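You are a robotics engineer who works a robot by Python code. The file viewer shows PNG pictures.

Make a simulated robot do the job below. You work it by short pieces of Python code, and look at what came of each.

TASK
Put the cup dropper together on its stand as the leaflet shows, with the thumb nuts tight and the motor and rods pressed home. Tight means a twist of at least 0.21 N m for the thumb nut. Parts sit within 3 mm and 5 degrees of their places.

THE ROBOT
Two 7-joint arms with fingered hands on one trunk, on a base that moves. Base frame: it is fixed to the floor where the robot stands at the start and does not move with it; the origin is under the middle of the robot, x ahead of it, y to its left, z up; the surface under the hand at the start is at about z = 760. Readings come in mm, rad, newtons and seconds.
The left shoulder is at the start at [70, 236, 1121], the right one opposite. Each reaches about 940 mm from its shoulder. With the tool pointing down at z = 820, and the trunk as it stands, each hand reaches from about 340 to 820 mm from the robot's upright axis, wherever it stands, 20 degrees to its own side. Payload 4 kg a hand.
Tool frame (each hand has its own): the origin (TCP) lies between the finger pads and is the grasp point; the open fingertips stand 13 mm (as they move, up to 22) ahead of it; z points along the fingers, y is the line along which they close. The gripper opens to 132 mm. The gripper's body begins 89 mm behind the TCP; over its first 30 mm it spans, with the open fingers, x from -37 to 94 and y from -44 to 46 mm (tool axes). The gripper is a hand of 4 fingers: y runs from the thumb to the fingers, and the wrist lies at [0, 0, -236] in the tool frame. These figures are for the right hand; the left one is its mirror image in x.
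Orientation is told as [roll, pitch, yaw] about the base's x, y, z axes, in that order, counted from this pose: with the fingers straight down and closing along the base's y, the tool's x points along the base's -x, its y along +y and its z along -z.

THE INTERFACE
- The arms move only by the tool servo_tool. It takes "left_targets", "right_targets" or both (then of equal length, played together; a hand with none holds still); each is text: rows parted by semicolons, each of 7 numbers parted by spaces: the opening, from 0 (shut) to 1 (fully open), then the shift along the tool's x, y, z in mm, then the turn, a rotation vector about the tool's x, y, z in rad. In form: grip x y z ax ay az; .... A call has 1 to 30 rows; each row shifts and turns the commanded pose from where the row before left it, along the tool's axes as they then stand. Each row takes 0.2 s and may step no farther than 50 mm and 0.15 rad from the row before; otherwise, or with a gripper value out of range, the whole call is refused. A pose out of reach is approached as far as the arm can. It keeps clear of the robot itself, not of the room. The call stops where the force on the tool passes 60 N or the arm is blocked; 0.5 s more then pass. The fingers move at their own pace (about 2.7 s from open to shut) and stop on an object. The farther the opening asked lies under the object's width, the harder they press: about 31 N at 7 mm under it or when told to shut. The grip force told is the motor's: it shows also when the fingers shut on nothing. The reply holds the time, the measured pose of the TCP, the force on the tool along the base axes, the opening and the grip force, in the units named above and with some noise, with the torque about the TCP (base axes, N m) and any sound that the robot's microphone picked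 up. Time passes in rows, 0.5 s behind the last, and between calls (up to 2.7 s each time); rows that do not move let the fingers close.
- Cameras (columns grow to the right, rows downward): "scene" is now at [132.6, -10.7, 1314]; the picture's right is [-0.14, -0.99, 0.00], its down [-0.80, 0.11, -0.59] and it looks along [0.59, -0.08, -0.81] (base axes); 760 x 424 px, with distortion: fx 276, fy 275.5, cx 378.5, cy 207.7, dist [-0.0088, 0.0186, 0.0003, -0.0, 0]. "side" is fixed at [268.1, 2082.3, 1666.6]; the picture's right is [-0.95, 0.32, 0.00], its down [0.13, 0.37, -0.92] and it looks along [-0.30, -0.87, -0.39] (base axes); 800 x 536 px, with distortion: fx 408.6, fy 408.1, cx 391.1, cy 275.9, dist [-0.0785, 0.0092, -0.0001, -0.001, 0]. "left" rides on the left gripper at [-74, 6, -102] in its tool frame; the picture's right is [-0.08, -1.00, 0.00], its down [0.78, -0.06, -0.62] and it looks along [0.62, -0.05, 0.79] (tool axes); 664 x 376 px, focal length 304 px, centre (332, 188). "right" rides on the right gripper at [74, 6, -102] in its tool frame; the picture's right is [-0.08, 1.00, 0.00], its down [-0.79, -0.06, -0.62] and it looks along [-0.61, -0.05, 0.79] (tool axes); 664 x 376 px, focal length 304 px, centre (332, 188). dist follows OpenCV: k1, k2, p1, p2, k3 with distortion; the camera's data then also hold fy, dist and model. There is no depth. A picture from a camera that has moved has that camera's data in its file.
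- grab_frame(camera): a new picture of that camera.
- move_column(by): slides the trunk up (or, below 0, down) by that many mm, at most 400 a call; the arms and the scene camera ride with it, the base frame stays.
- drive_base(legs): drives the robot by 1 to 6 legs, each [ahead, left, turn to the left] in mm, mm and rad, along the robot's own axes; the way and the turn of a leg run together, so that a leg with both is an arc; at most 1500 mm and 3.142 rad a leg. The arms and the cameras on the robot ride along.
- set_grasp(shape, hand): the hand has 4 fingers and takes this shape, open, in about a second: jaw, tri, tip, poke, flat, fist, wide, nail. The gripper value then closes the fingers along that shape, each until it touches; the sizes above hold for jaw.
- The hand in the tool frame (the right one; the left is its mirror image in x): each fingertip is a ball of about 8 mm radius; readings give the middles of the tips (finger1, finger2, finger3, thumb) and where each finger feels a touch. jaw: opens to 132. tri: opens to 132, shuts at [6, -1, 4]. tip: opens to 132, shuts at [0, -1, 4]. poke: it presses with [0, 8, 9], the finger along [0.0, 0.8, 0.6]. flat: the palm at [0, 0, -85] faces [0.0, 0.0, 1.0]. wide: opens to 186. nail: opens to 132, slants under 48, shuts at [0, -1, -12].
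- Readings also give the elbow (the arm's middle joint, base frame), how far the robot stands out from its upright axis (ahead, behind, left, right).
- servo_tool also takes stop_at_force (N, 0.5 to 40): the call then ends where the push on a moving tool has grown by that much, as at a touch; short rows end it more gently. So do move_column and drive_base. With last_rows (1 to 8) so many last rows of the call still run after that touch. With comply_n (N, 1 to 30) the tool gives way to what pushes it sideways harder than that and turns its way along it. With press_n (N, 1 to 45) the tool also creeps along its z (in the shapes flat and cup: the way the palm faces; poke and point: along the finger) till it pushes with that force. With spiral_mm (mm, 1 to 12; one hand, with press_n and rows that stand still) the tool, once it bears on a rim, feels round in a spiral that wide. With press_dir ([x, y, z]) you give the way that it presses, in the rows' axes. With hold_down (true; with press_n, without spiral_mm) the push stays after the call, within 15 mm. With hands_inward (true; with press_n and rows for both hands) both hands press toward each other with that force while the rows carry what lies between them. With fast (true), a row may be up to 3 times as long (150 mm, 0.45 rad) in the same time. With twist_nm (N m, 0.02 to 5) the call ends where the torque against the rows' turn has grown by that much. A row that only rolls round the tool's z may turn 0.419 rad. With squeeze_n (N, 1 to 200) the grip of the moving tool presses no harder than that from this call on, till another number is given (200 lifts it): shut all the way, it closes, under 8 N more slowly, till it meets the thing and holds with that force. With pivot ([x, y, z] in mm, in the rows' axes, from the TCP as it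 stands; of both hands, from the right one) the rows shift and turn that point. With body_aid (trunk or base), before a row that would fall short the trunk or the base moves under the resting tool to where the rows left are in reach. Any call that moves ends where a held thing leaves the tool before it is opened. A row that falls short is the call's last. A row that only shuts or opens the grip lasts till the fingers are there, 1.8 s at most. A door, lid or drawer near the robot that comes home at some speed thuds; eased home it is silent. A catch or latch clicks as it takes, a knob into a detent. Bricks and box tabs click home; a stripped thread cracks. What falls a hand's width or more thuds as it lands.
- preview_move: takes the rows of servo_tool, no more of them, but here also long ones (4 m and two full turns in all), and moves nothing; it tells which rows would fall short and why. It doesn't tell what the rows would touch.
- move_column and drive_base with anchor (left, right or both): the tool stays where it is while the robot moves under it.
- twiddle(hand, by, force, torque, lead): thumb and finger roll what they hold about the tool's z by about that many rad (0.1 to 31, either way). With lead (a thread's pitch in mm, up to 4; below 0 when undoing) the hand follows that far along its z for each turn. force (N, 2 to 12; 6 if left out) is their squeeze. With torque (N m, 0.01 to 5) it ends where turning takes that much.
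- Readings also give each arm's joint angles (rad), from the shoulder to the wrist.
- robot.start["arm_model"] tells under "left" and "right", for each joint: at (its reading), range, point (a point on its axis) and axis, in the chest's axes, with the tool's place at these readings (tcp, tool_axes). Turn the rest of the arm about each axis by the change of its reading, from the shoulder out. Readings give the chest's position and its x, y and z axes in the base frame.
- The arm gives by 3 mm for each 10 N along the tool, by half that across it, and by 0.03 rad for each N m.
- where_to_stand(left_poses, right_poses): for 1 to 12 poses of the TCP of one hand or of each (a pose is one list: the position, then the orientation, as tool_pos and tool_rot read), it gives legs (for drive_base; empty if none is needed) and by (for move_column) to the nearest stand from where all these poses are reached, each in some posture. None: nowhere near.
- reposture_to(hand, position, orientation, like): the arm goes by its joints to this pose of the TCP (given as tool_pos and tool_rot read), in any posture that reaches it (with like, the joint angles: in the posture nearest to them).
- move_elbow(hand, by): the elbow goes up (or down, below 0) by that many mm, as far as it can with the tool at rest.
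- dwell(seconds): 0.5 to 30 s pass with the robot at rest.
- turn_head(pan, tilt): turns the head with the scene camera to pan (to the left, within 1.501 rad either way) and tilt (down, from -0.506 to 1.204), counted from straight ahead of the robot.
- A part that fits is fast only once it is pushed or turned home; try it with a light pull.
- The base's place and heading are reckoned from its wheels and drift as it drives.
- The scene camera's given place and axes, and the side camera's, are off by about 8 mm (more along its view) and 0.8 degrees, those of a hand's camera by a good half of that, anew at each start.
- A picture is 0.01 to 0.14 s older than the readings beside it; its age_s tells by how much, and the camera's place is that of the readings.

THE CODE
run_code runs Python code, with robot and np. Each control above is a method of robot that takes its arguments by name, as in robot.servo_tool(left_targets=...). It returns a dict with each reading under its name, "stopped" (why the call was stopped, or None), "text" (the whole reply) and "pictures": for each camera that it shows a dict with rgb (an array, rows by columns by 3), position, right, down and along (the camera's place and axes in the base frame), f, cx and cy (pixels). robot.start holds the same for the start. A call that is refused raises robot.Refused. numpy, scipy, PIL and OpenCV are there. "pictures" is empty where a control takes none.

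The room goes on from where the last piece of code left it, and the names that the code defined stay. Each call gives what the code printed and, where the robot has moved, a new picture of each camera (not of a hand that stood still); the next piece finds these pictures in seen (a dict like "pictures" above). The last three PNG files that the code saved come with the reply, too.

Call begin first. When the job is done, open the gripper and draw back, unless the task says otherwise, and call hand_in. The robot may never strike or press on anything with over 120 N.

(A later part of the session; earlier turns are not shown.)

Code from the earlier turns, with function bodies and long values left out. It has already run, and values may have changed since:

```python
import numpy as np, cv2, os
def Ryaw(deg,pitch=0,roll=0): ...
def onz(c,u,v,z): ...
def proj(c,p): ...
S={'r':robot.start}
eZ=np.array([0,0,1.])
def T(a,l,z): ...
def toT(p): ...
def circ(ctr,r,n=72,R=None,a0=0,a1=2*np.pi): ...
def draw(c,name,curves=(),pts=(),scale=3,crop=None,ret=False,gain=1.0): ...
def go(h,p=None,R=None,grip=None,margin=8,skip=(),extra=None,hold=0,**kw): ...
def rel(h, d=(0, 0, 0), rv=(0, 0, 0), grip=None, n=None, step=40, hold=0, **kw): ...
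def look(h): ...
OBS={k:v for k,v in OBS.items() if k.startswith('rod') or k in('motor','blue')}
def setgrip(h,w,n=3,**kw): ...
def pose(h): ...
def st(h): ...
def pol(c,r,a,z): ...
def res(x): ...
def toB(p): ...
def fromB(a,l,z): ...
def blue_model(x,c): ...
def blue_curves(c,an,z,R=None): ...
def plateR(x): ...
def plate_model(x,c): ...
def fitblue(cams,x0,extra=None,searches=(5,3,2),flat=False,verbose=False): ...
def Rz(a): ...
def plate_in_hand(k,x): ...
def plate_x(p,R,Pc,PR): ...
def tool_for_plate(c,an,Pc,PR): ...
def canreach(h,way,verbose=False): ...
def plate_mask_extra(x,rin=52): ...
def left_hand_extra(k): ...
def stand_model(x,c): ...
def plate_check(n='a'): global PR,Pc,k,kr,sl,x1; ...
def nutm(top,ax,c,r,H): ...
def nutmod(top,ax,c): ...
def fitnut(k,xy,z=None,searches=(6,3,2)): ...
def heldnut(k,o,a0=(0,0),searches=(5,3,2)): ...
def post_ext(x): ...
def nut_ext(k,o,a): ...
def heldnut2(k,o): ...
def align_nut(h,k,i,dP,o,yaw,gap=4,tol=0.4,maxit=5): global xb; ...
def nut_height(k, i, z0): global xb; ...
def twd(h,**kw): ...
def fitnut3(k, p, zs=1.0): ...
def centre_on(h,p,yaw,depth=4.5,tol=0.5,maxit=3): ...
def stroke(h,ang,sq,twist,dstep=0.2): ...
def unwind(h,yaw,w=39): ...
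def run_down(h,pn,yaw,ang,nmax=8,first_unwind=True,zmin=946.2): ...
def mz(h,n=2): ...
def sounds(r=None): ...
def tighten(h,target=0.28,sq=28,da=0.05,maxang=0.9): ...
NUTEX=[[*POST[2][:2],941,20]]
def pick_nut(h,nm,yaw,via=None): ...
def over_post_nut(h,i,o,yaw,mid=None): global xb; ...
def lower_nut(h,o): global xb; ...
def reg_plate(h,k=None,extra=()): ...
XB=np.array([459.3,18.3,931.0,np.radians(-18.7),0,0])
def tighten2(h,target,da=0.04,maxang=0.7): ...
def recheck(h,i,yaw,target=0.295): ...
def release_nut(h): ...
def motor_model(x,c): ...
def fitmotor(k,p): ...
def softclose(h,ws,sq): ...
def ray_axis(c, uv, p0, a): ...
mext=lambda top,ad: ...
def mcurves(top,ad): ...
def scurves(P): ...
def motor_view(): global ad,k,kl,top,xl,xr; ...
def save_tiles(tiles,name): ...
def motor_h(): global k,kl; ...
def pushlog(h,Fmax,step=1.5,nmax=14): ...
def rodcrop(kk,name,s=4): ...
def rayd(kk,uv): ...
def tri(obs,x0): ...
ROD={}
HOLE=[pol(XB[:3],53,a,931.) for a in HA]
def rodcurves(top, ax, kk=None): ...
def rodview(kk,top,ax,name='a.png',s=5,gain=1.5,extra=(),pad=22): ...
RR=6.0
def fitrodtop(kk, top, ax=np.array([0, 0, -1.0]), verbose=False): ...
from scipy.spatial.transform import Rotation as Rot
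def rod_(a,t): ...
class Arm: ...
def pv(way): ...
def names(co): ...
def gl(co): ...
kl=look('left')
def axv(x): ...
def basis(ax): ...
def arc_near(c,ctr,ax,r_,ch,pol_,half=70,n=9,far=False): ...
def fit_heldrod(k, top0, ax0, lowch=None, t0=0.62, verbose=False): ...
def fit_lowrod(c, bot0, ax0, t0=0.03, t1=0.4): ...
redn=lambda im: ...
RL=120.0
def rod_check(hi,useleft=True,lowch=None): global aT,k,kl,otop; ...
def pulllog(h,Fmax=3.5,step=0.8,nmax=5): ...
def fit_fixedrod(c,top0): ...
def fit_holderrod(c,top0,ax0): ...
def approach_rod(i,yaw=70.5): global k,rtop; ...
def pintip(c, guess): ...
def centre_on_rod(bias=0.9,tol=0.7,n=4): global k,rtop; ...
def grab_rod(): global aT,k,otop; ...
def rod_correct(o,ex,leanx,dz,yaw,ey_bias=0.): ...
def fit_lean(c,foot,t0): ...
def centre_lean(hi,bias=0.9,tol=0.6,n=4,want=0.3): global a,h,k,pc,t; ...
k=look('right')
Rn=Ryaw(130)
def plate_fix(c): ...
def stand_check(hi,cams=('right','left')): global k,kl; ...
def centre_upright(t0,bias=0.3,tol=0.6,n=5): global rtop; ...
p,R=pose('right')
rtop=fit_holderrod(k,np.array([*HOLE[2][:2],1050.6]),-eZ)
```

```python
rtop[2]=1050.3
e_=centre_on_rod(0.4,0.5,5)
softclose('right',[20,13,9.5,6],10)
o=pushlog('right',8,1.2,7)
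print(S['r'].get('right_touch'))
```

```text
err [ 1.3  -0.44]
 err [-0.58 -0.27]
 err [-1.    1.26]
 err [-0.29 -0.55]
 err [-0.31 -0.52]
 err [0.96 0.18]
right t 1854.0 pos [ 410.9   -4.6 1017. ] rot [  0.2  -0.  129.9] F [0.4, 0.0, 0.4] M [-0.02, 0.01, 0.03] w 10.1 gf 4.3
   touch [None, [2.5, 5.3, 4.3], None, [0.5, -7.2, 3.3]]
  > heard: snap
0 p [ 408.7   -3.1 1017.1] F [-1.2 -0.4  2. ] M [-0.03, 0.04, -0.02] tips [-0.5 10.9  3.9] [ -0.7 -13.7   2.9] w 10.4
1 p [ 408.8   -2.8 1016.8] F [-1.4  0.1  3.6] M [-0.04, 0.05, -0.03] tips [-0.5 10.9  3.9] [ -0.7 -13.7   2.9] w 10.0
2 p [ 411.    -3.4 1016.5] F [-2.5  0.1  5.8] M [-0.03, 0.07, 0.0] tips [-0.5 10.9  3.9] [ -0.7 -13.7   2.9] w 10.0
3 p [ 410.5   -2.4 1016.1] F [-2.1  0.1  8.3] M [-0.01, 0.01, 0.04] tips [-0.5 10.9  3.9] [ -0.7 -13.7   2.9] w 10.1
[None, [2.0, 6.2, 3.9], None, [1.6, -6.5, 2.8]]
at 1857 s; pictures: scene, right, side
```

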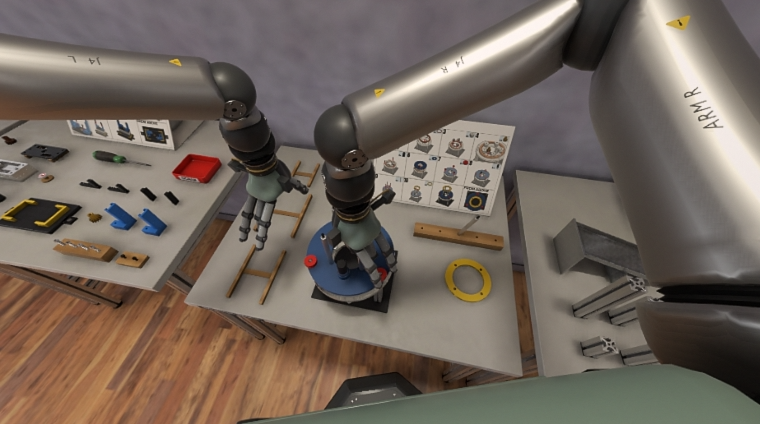

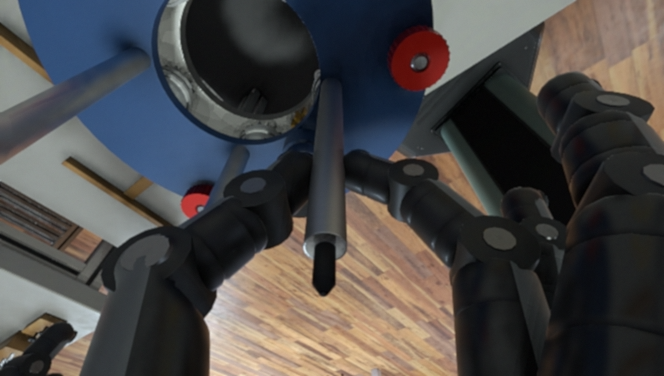

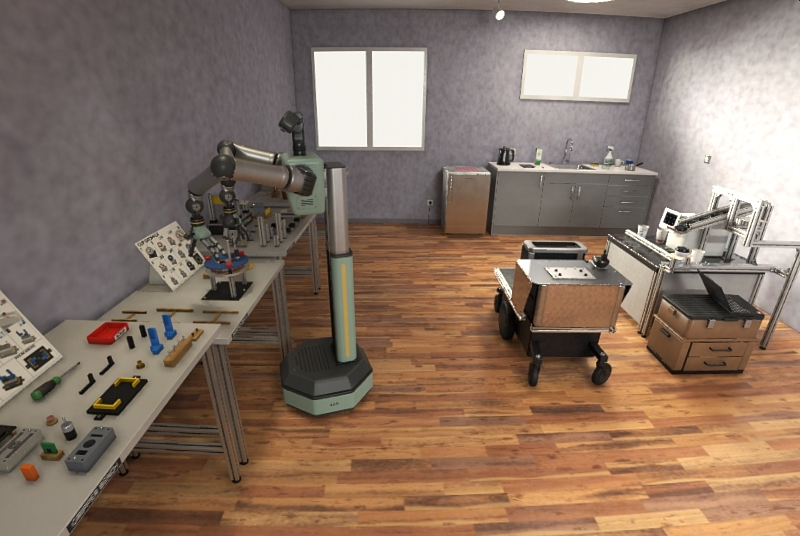

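```python
rel('right',np.array([0,0,3.0]),n=1)
pulllog('right',2.0,1.1,7)
o=pushlog('right',3,1.4,6)
setgrip('right',34,3)
st('right')
stand_check(2)
OBS['prod2']=(HOLE[2][:2].copy(),7,1066)
rel('right',np.array([0,0,85.]),n=6)
st('right')
```

```text
pull [ 410.4   -1.8 1018.2] [-2.36, 1.91, 0.22] 9.4 10.5
pull [ 409.2   -3.6 1018.4] [-2.35, 2.59, 0.04] 9.1 10.2
pull [ 409.3   -3.5 1018.4] [-2.38, 1.92, -0.47] 9.7 9.8
pull [ 409.1   -4.4 1018.2] [-2.83, 1.36, -4.31] 9.9 9.9
0 p [ 409.1   -4.4 1017.7] F [-2.3  1.6 -1.6] M [0.02, 0.01, -0.01] tips [-0.5 10.9  3.9] [ -0.7 -13.7   2.9] w 9.9
1 p [ 409.9   -3.8 1017.3] F [-2.7  1.4  0.2] M [-0.03, 0.0, -0.03] tips [-0.5 10.9  3.9] [ -0.7 -13.7   2.9] w 10.2
2 p [ 409.9   -3.7 1016.8] F [-3.3  0.6  2. ] M [0.01, 0.01, -0.02] tips [-0.5 10.9  3.9] [ -0.7 -13.7   2.9] w 10.1
3 p [ 410.5   -3.6 1016.7] F [-2.8  0.5  4.2] M [-0.01, 0.01, 0.0] tips [-0.5 10.4  4. ] [ -0.7 -13.7   2.9] w 10.8
right t 1867.0 pos [ 410.5   -3.9 1017. ] rot [  0.3  -0.1 129.9] F [0.4, 0.0, -0.3] M [0.05, 0.02, 0.01] w 35.0 gf 0.1
right [458.46  18.63 931.28  -0.33] [410.9  -4.9 931.3]
left [457.43  16.9  929.74  -0.33] [409.9  -6.6 929.7]
right t 1869.6 pos [ 410.4   -4.3 1100.7] rot [  0.1  -0.1 129.9] F [-0.3, -0.7, -0.4] M [0.01, 0.0, 0.0] w 35.0 gf 0.1
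at 1870 s; pictures: scene, right, side, a.png
```

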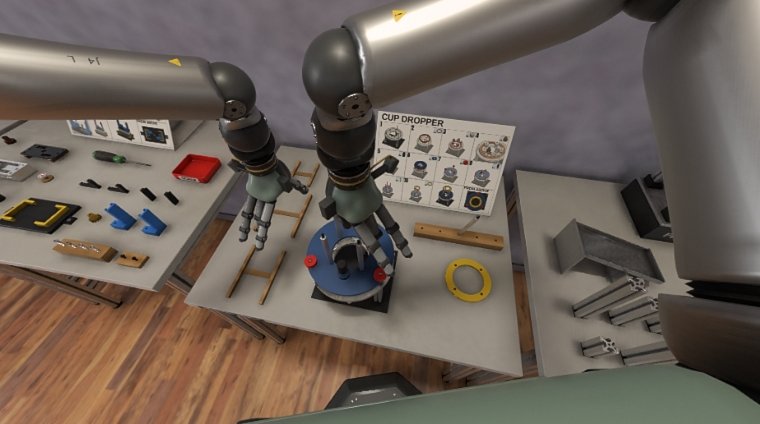

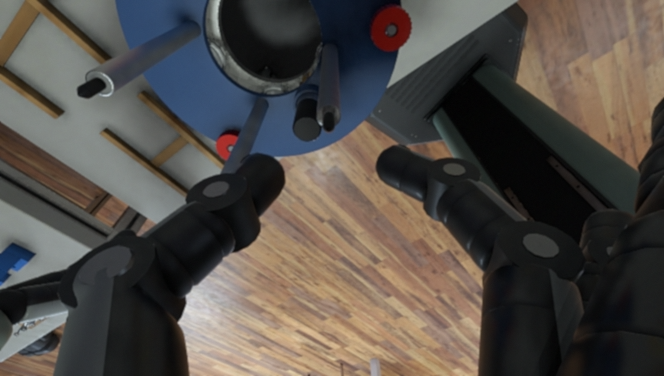

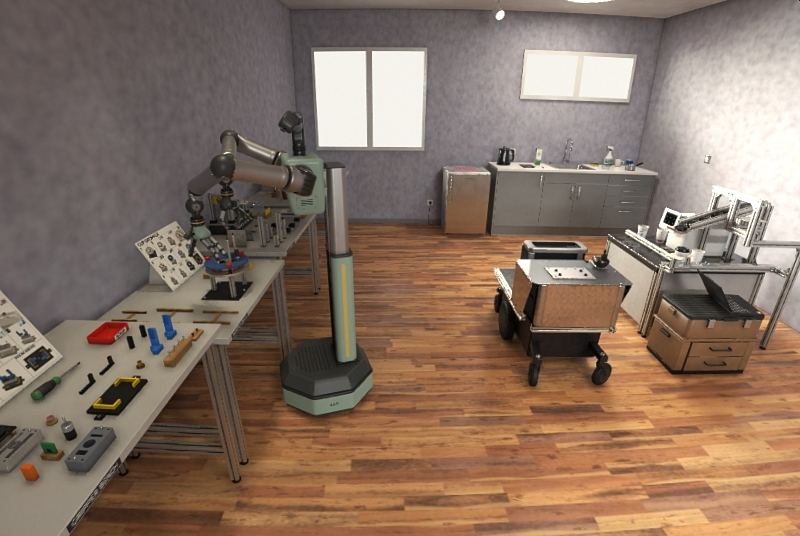

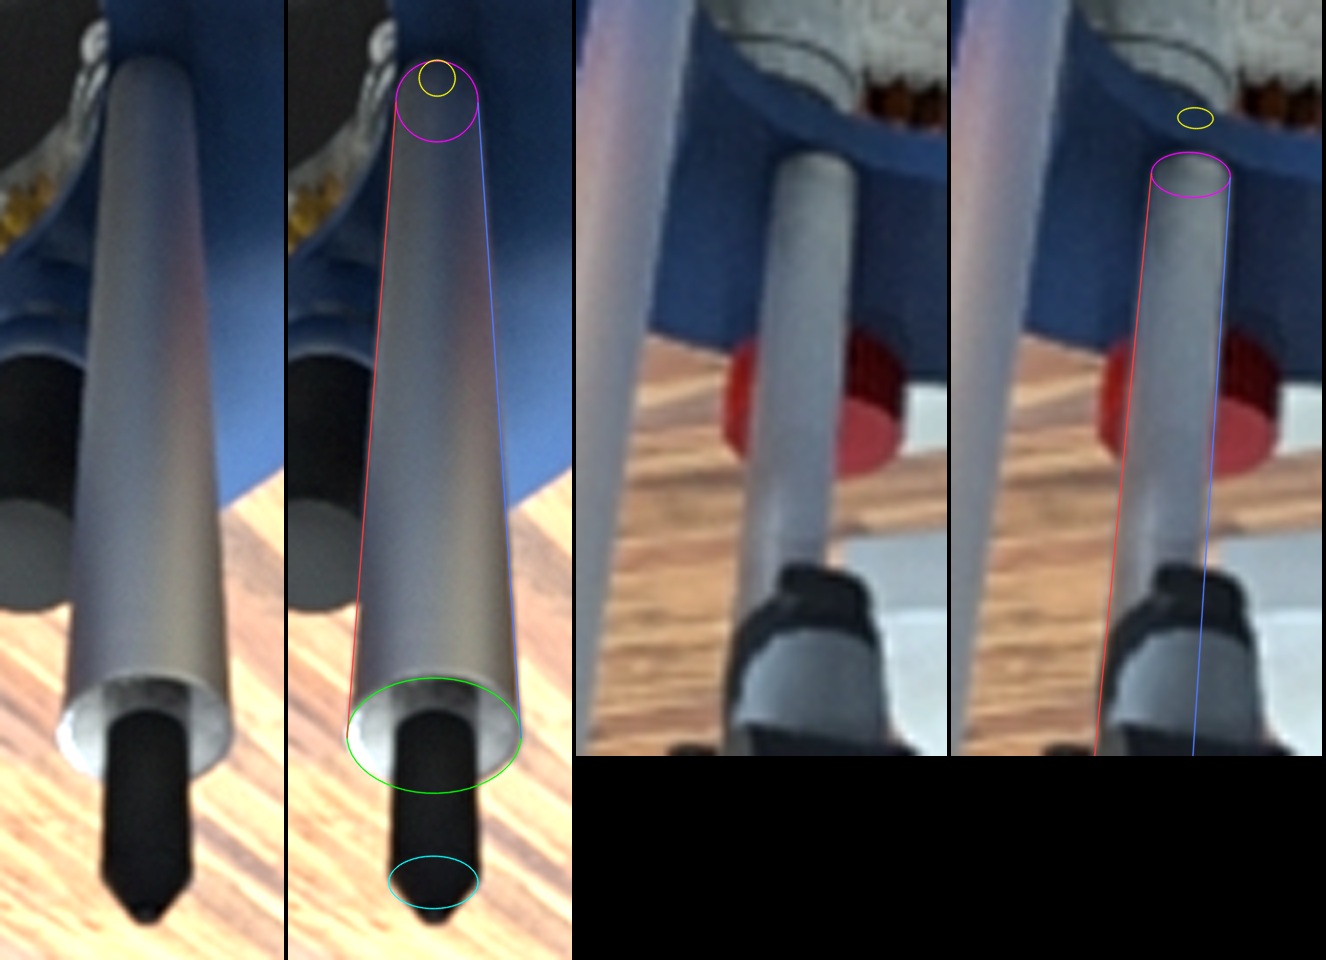

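```python
setgrip('right',50,2)
go('right',np.array([480,-130,1105.]),Ryaw(130))
foot=ROD[1][0].copy(); foot[2]=785.5
lt=ROD[1][1].copy()
go('right',lt+np.array([0,0,50.]),Ryaw(134.5),hold=1)
k=look('right'); p,R=pose('right')
t,a=fit_lean(k,foot,lt); print(toT(t),np.degrees(np.arccos(-a[2])),R.T@a)
rodview(k,t,a,s=6,pad=30)
```

```text
[ 614.94 -142.27  902.33] 13.207131003569607 [ 0.02 -0.23  0.97]
(261, 19, 373, 170)
at 1875 s; pictures: scene, right, side, a.png
```

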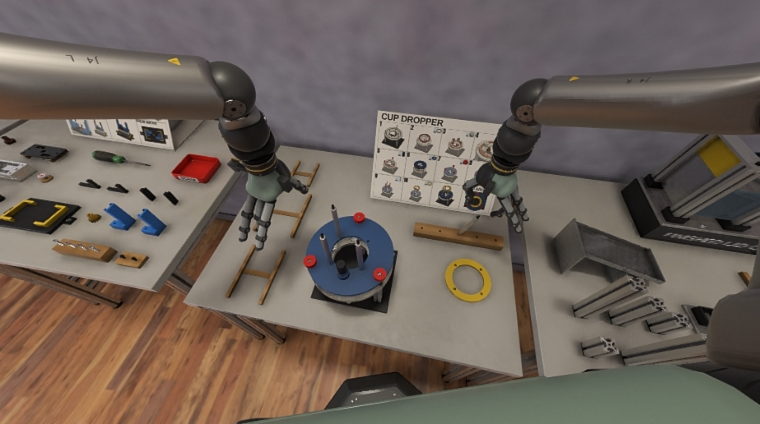

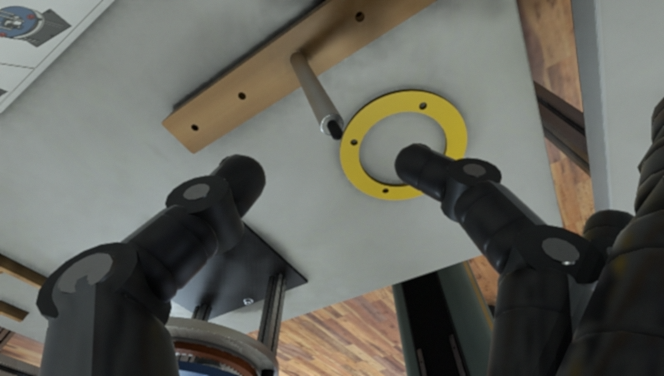

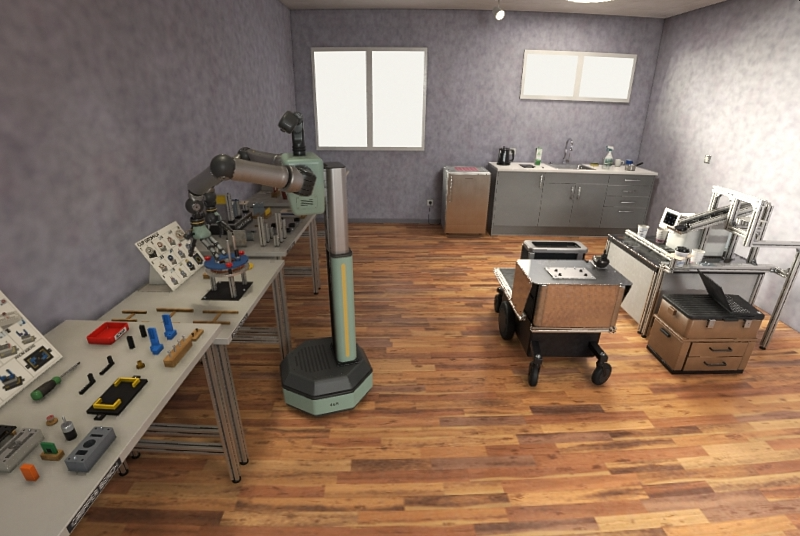

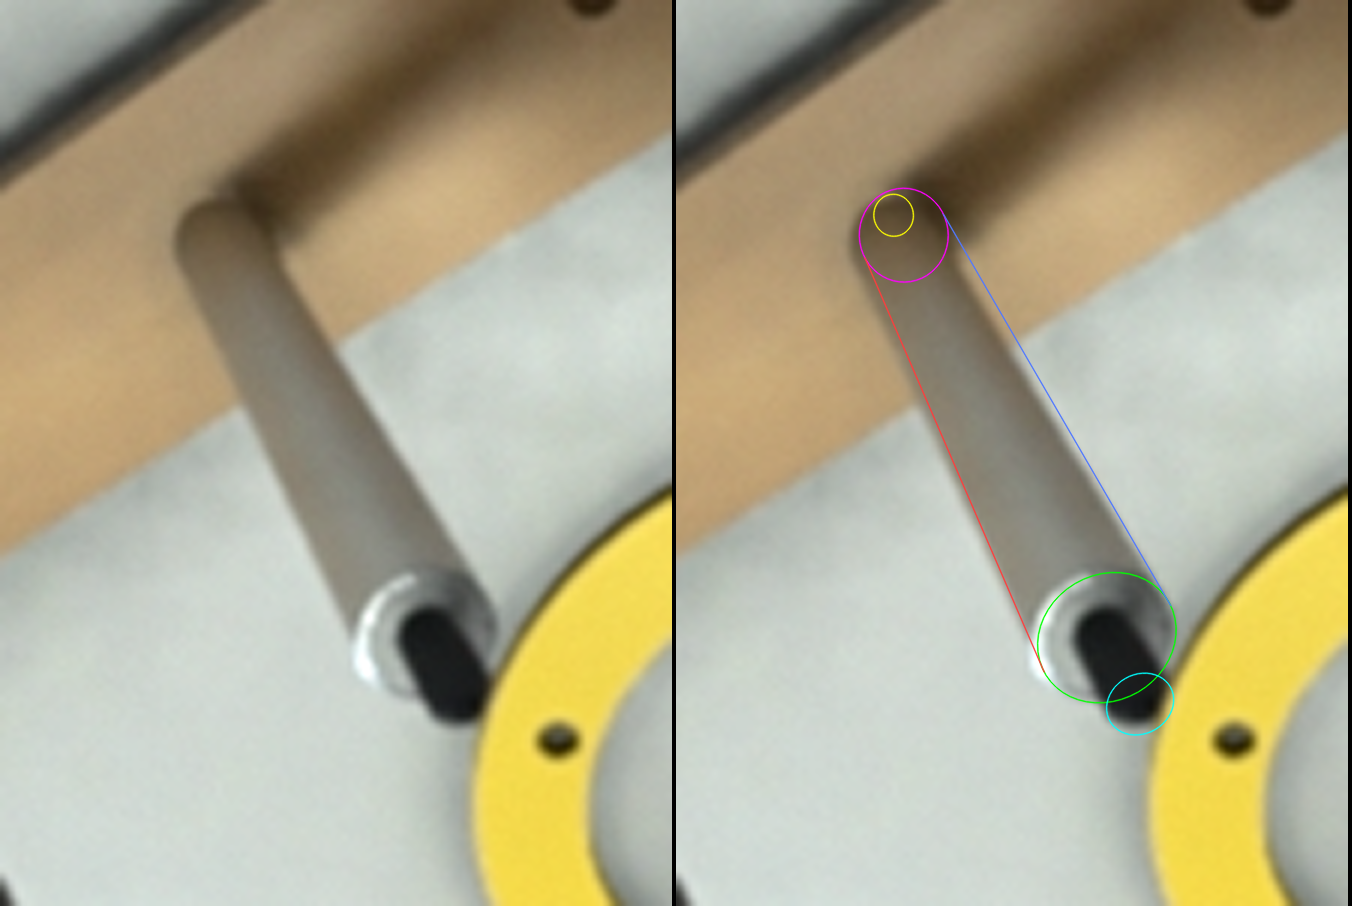

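```python
pc=t+a*((t[2]-880.5)/-a[2])
up1=T(630.9,-117.3,885.)
p,R=pose('right')
rel('right',np.array([pc[0]-p[0],pc[1]-p[1],-20]),n=3,stop_at_force=2.5)
p,R=pose('right')
rel('right',np.array([pc[0],pc[1],885.])-p,n=6,stop_at_force=2.5,hold=1)
k=look('right'); p,R=pose('right'); t,a=fit_lean(k,foot,t); pc=t+a*((t[2]-(p[2]-4.5))/-a[2]); print('at pinch',R.T@(pc-p))
setgrip('right',19,4)
p,R=pose('right')
r=rel('right',up1-p+0*R[:,1],n=14,stop_at_force=2.5,hold=2)
st('right')
k=look('right'); rodview(k,T(630.9,-117.3,905.4),-eZ,s=4,pad=40)
```

```text
at pinch [1.65 0.55 4.5 ]
right t 1885.1 pos [ 554.8 -320.8  883.2] rot [ -0.1   0.  134.7] F [-0.3, -0.2, 0.1] M [0.02, 0.0, 0.0] w 18.4 gf 0.1
(268, 34, 387, 295)
at 1886 s; pictures: scene, right, side, a.png
```

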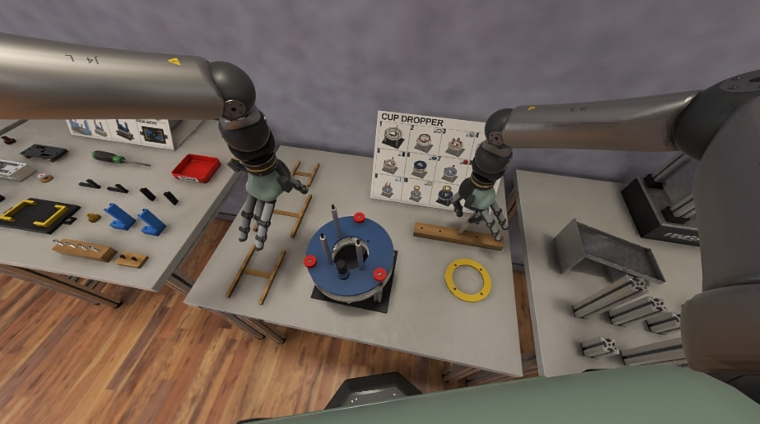

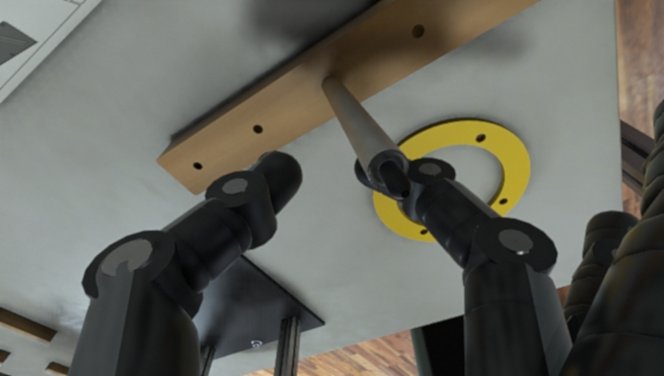

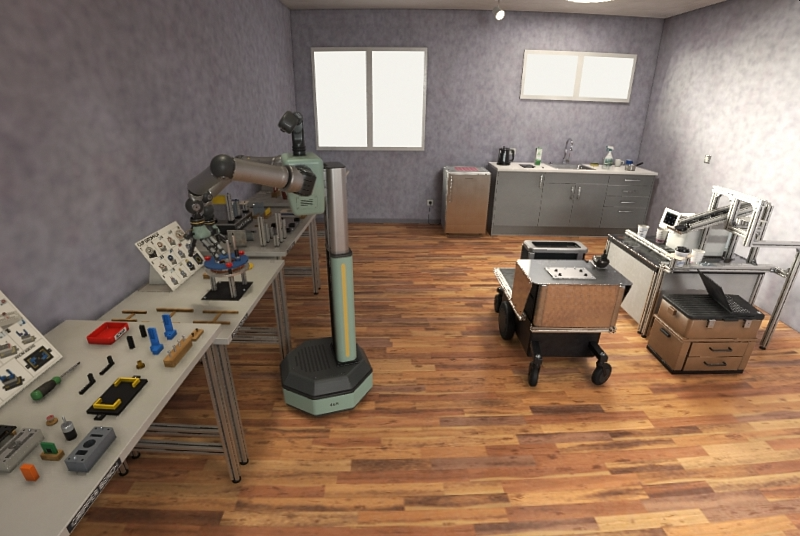

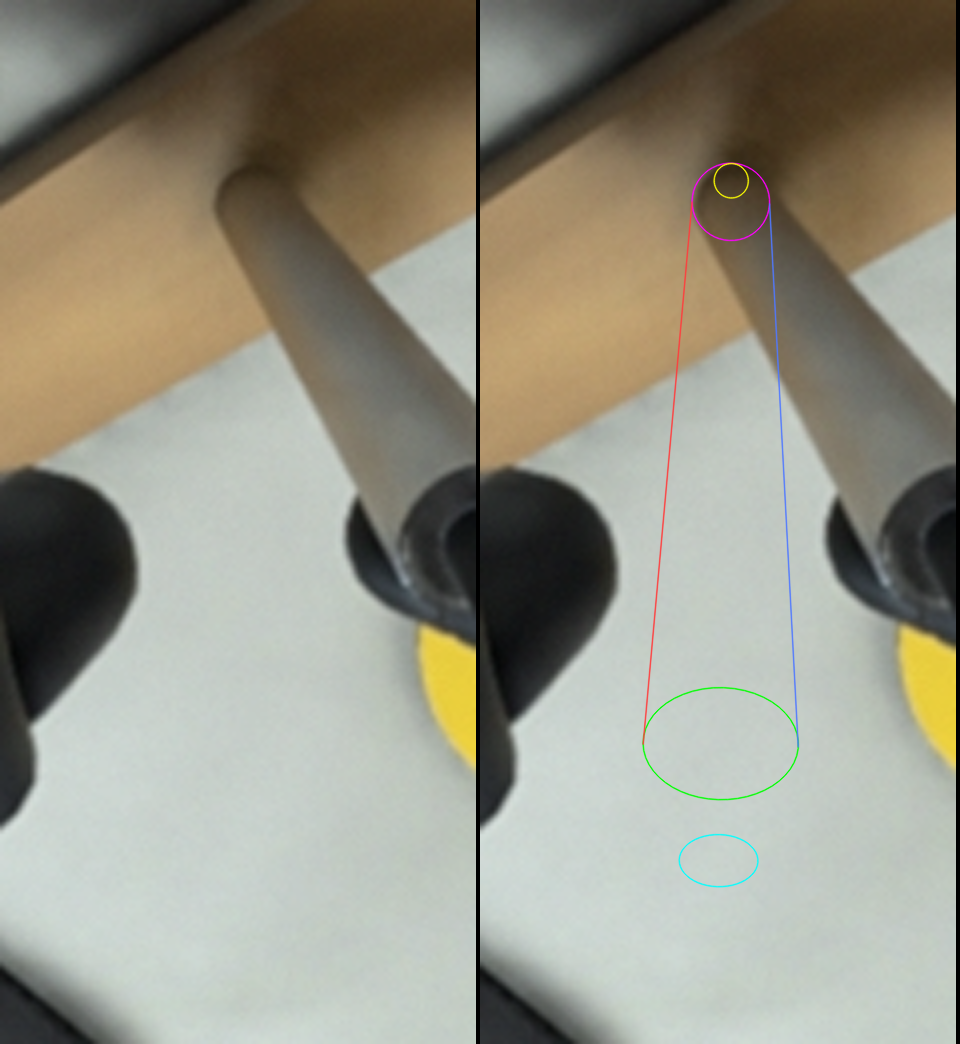

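```python
p,R=pose('right')
g0=onz(k,389,167,902.3); print(R.T@(g0-p))
rel('right',-8*R[:,0],n=3,stop_at_force=2.5)
rel('right',np.array([0,0,70.]),n=7,stop_at_force=2.5)
setgrip('right',36,3)
foot=T(630.9,-117.3,785.8)
d=g0-foot; az=np.degrees(np.arctan2(d[1],d[0])); print('lean azimuth',az,np.linalg.norm(d[:2]))
KA=look('right')
t,a=fit_lean(KA,foot,g0); print(toT(t),np.degrees(np.arccos(-a[2])))
rodview(KA,t,a,s=6,pad=30)
```

```text
[ 16.8   18.39 -18.98]
lean azimuth -94.38551043071216 24.782609904924897
[ 637.14 -141.53  903.16] 12.0351960081484
(291, 5, 408, 109)
at 1892 s; pictures: scene, right, side, a.png
```

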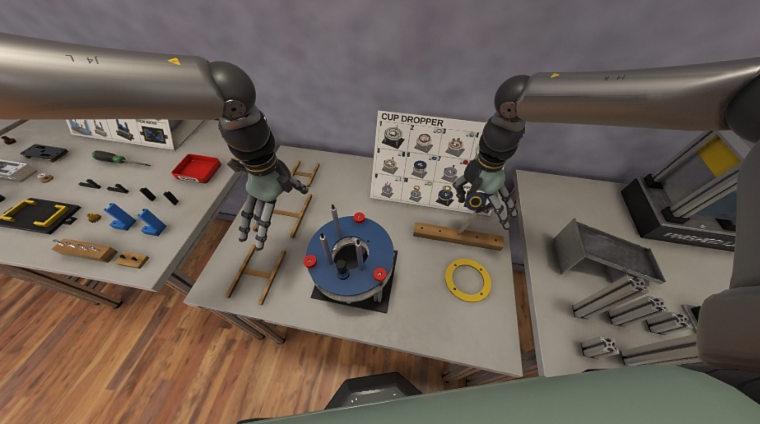

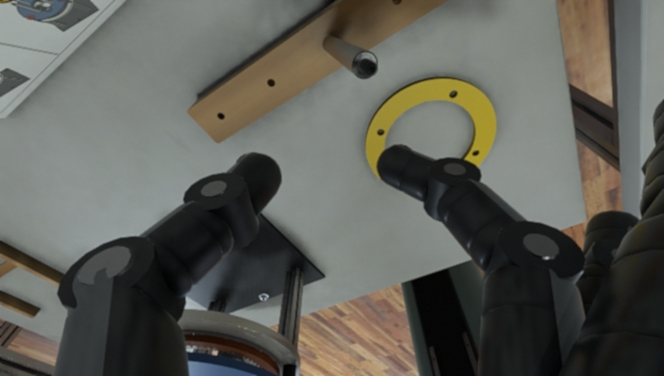

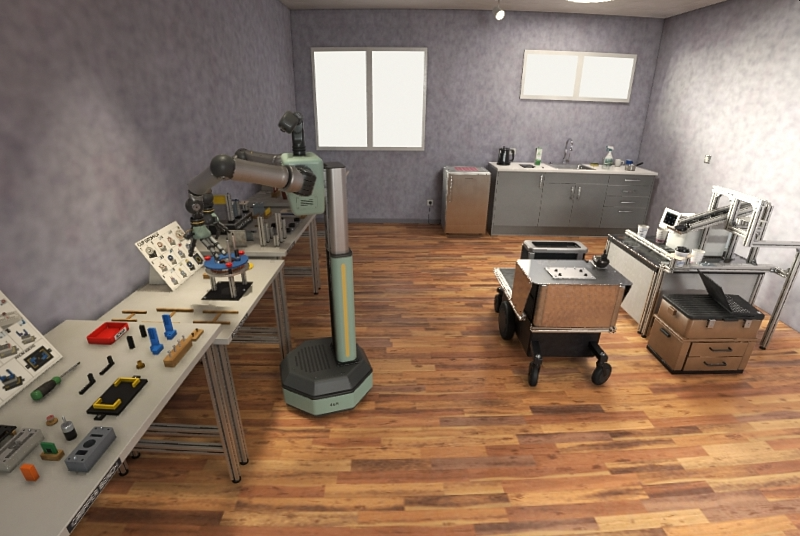

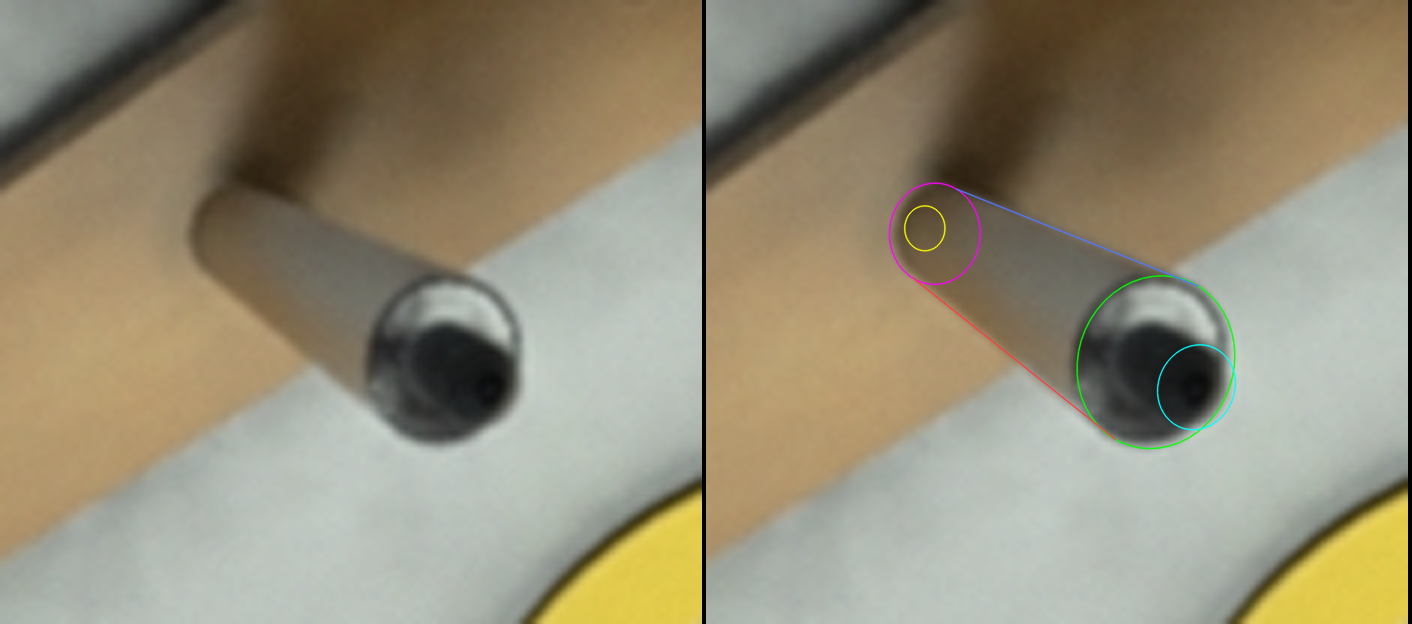

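```python
foot=T(630.9,-117.3,786.6)
t,a=fit_lean(KA,foot,t)
def Raxis(yaw,a):
    Rv=Ryaw(yaw); w=np.cross(Rv[:,2],a); return Rot.from_rotvec(w/np.linalg.norm(w)*np.arcsin(np.linalg.norm(w))).as_matrix()@Rv
for n_ in ('rod1','rod1b','rod1c'): OBS.pop(n_,None)
OBS['rod1']=(t[:2].copy(),8,918)
for y in (70,86,130,176): print(y,canreach('right',[(t-a*50,Raxis(y,a)),(t+a*32,Raxis(y,a))])[:120])
Rn=Raxis(86,a)
go('right',t-a*50,Rn,hold=1)
k=look('right'); p,R=pose('right'); t,a=fit_lean(k,foot,t); print('top in tool',R.T@(t-p),R.T@a)
Rn=Raxis(86,a)
rel('right',t-a*22-p,Rot.from_matrix(Rn@R.T).as_rotvec(),n=3,stop_at_force=2.5)
p,R=pose('right')
rel('right',t+a*32-p,n=7,stop_at_force=2.5,hold=1)
k=look('right'); p,R=pose('right'); t,a=fit_lean(k,foot,t); print('top in tool',R.T@(t-p),R.T@a)
st('right'); rodview(k,t,a,s=4,pad=30)
```

```text
70 OK
86 OK
130 OK
176 OK
top in tool [-1.29 -1.   48.97] [0.02 0.01 1.  ]
top in tool [  0.84  -1.36 -29.21] [-0.  0.  1.]
right t 1898.8 pos [ 553.5 -338.5  875.7] rot [  0.2 -11.5  85.6] F [0.4, -0.4, 0.2] M [-0.01, 0.01, -0.02] w 35.0 gf 0.0
(272, 46, 374, 305)
at 1899 s; pictures: scene, right, side, a.png
```

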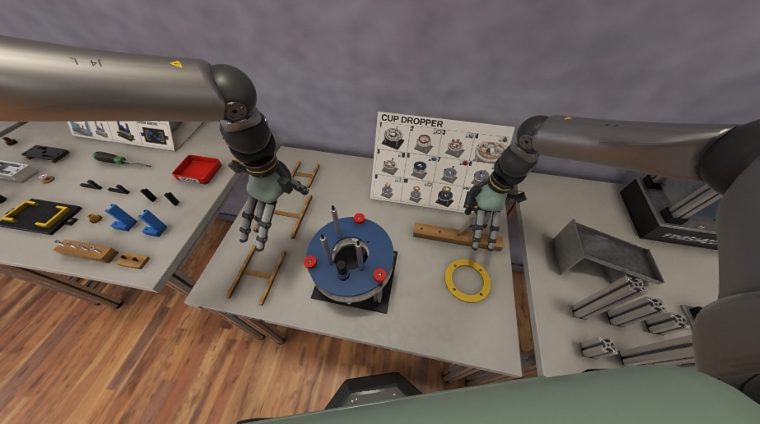

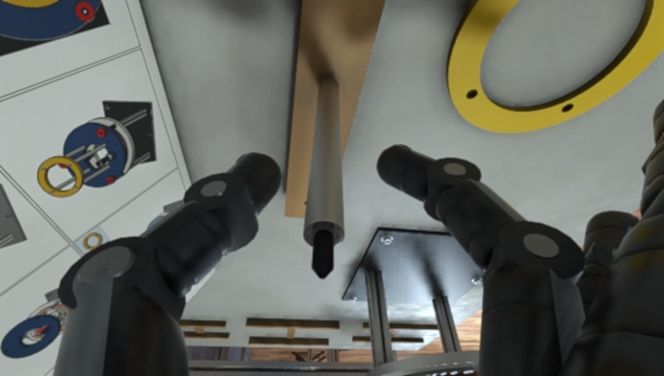

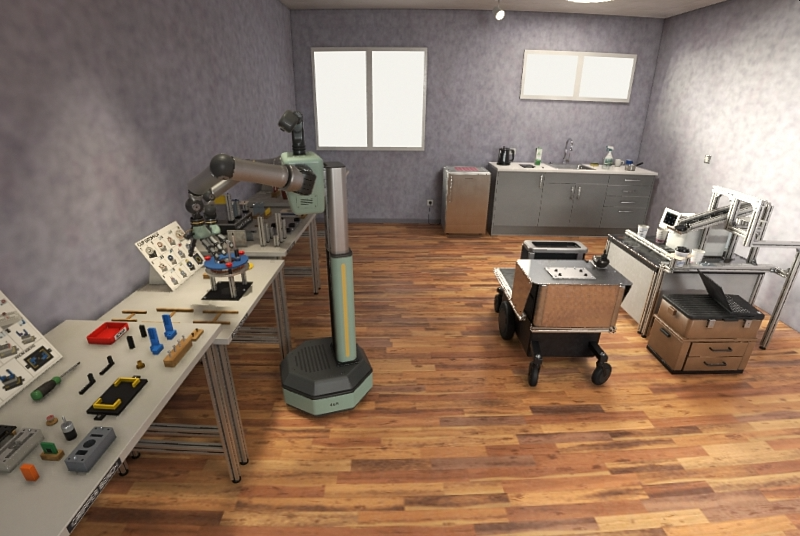

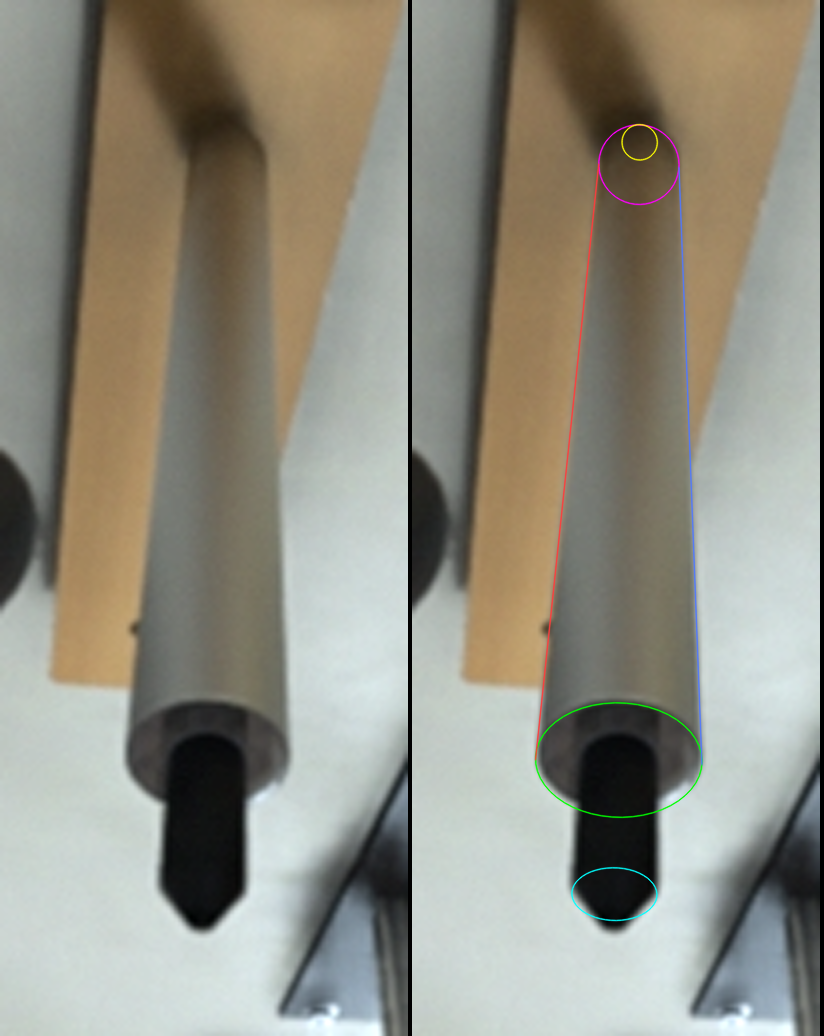

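```python
for it in range(5):
    k=look('right'); p,R=pose('right'); t,a=fit_lean(k,foot,t)
    e=R.T@(t+a*36-p)+np.array([0.3,-0.2,0]); print(' err',np.round(e,2))
    if np.abs(e[:2]).max()<0.55 or it==4: break
    rel('right',0.7*(e[0]*R[:,0]+e[1]*R[:,1]),n=1,hold=2)
otop=R.T@(t-p); aT=R.T@a
softclose('right',[22,14,9,4],5)
k=look('right'); p,R=pose('right'); rodview(k,p+R@otop,R@aT,s=4,pad=30)
```

```text
err [ 0.99 -1.46  6.9 ]
 err [-0.12  1.02  6.73]
 err [ 3.46 -0.81  6.19]
 err [ 0.56 -1.36  7.12]
 err [ 0.73 -0.43  7.38]
right t 1909.6 pos [ 553.7 -341.3  875.5] rot [  0.2 -11.5  85.6] F [-0.3, 0.1, 0.2] M [0.0, 0.03, -0.02] w 10.1 gf 4.5
   touch [None, [-0.1, 6.0, 5.1], None, [0.4, -5.0, 3.2]]
(278, 52, 379, 304)
at 1910 s; pictures: scene, right, side, a.png
```

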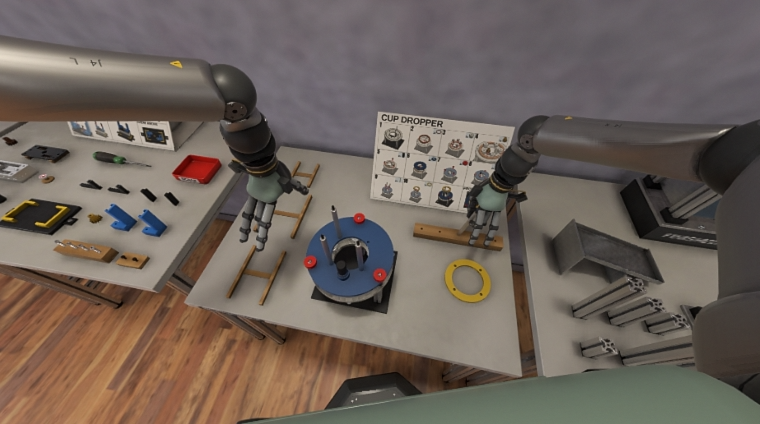

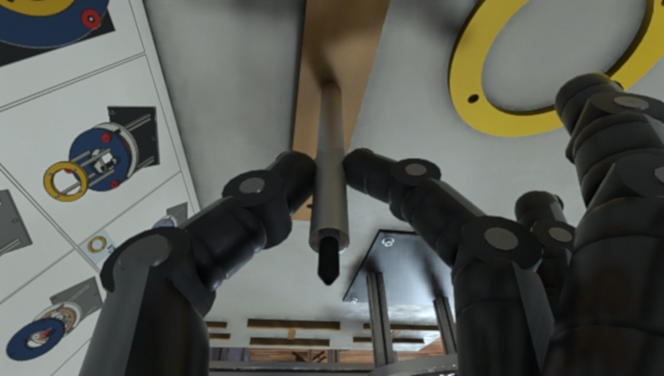

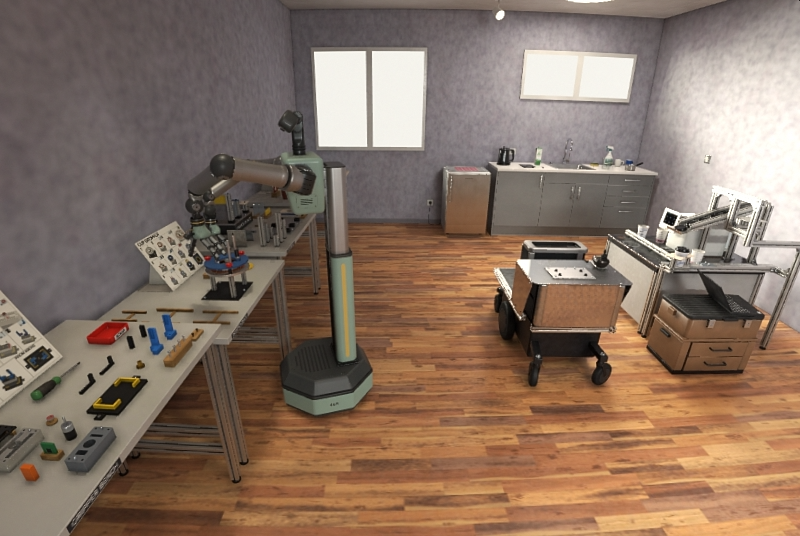

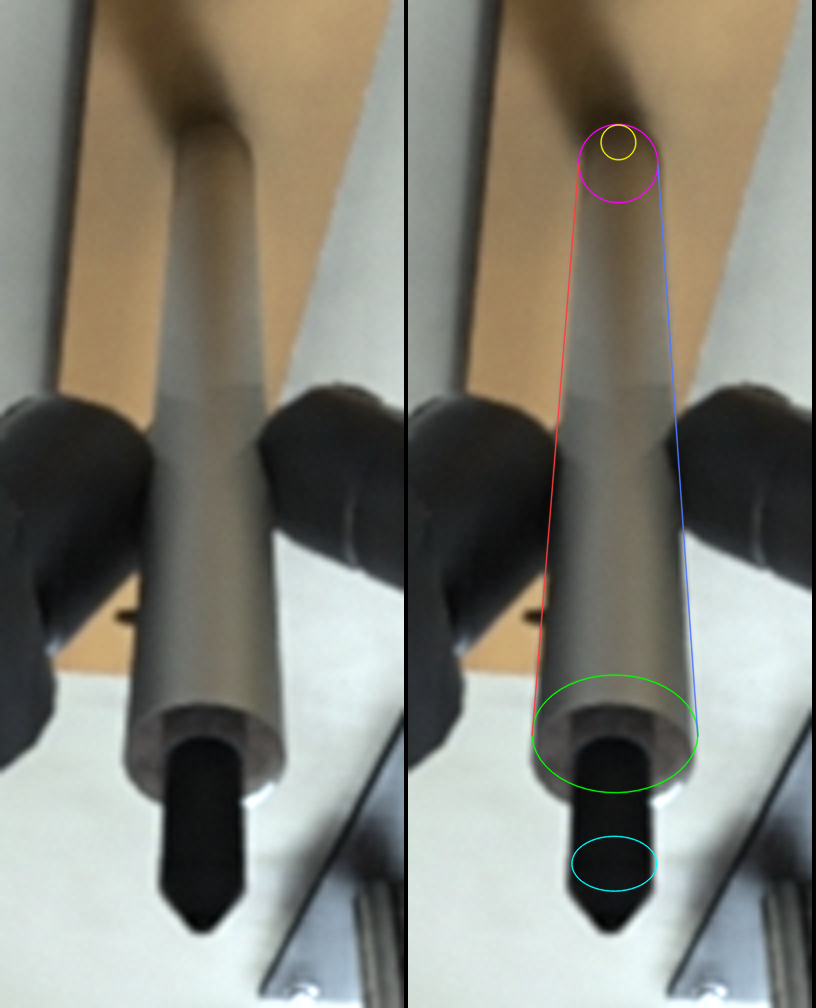

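```python
otop=np.array([0.,0.2,-29.3]); aT=np.array([0,0,1.])
p,R=pose('right'); Rn=Ryaw(86); dR=Rn@R.T
pn=foot+dR@(p-foot)+eZ*0.5
rel('right',pn-p,Rot.from_matrix(dR).as_rotvec(),n=8,stop_at_force=3)
st('right')
rel('right',np.array([0,0,12.]),n=4,stop_at_force=4)
rel('right',np.array([0,0,190.]),n=10)
del OBS['rod1']
st('right'); print(S['r'].get('right_touch'))
go('right',np.array([520,-170,1095.]),Ryaw(150),step=20)
go('right',np.array([510,-110,1095.]),Ryaw(200),step=20)
go('right',np.array([*HOLE[3][:2],1090.]),Ryaw(200),step=20)
go('right',np.array([*HOLE[3][:2],1045.]),Ryaw(200),hold=1,step=20)
st('right'); print(S['r'].get('right_touch'))
go('left',np.array([470,195,1015.]),Ryaw(94))
def rod_check(hi,useleft=True,lowch=None):
    global k,kl,otop,aT
    k=look('right'); p,R=pose('right')
    t,a=fit_heldrod(k,p+R@otop,R@aT,lowch); otop=R.T@(t-p); aT=R.T@a
    xb=plate_fix(k); h=pol(xb[:3],53,xb[3]+np.radians(45+90*hi),xb[2])
    b=t+a*RL; tip=b+a*9; e=tip-h
    print('R: otop',np.round(otop,2),'lean(tool x,y deg)',np.round(np.degrees([a@R[:,0],a@R[:,1]]),2),'err tool x,y',np.round([e@R[:,0],e@R[:,1]],2),'shoulder over plate',round(b[2]-h[2],1))
    def ideal(c,h_):
        s=np.cross(eZ,h_-np.array(c['position'])); s/=np.linalg.norm(s)
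        return [circ(h_,3.2),np.array([h_,h_+eZ*130]),np.array([h_+RR*s,h_+RR*s+eZ*130]),np.array([h_-RR*s,h_-RR*s+eZ*130])],s
    tiles=[]
    cs,s=ideal(k,h)
    uv=proj(k,h); bx=(int(uv[0])-24,int(uv[1])-18,int(uv[0])+24,int(uv[1])+62)
    tiles+= [draw(k,None,(),(),9,bx,True,2.0),draw(k,None,cs,(),9,bx,True,2.0)]
    if useleft:
        kl=look('left'); xl=plate_fix(kl); hl=pol(xl[:3],53,xl[3]+np.radians(45+90*hi),xl[2])
        cs,s=ideal(kl,hl); uv=proj(kl,hl); bx=(int(uv[0])-22,int(uv[1])-12,int(uv[0])+18,min(376,int(uv[1])+98))
        print('left across in tool',np.round(R.T@s,2),'px/mm at hole (zoomed)',round(9*np.linalg.norm(proj(kl,hl+s)-uv),1),'right cam',round(9*np.linalg.norm(proj(k,h+R[:,1])-proj(k,h)),1))
        tiles+= [draw(kl,None,(),(),9,bx,True,1.6),draw(kl,None,cs,(),9,bx,True,1.6)]
    save_tiles(tiles,'a.png')
    return dict(e=e,a=a,R=R,h=h,b=b)
o=rod_check(3)
```

```text
right t 1912.2 pos [ 556.2 -323.1  876.7] rot [ 0.1  0.2 86. ] F [-0.3, -0.5, -0.7] M [0.01, 0.01, -0.01] w 10.0 gf 5.3
right t 1915.8 pos [ 555.7 -324.5 1079.1] rot [ 0.1  0.2 86. ] F [0.2, -0.4, -0.5] M [0.0, -0.01, 0.0] w 10.0 gf 5.4
[None, [1.0, 5.3, 5.1], None, [0.5, -4.9, 3.5]]
right t 1923.2 pos [ 482.3  -29.4 1044.1] rot [  -0.2    0.  -160. ] F [0.0, -0.5, -0.6] M [0.02, -0.01, 0.0] w 10.0 gf 5.0
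[None, [-0.1, 5.7, 5.7], None, [-0.1, -5.1, 2.8]]
R: otop [ -2.01   0.65 -26.27] lean(tool x,y deg) [-0.65 -1.38] err tool x,y [-1.84 -2.8 ] shoulder over plate 21.1
left across in tool [0.96 0.28 0.  ] px/mm at hole (zoomed) 8.2 right cam 13.5
at 1926 s; pictures: scene, right, left, side, a.png
```

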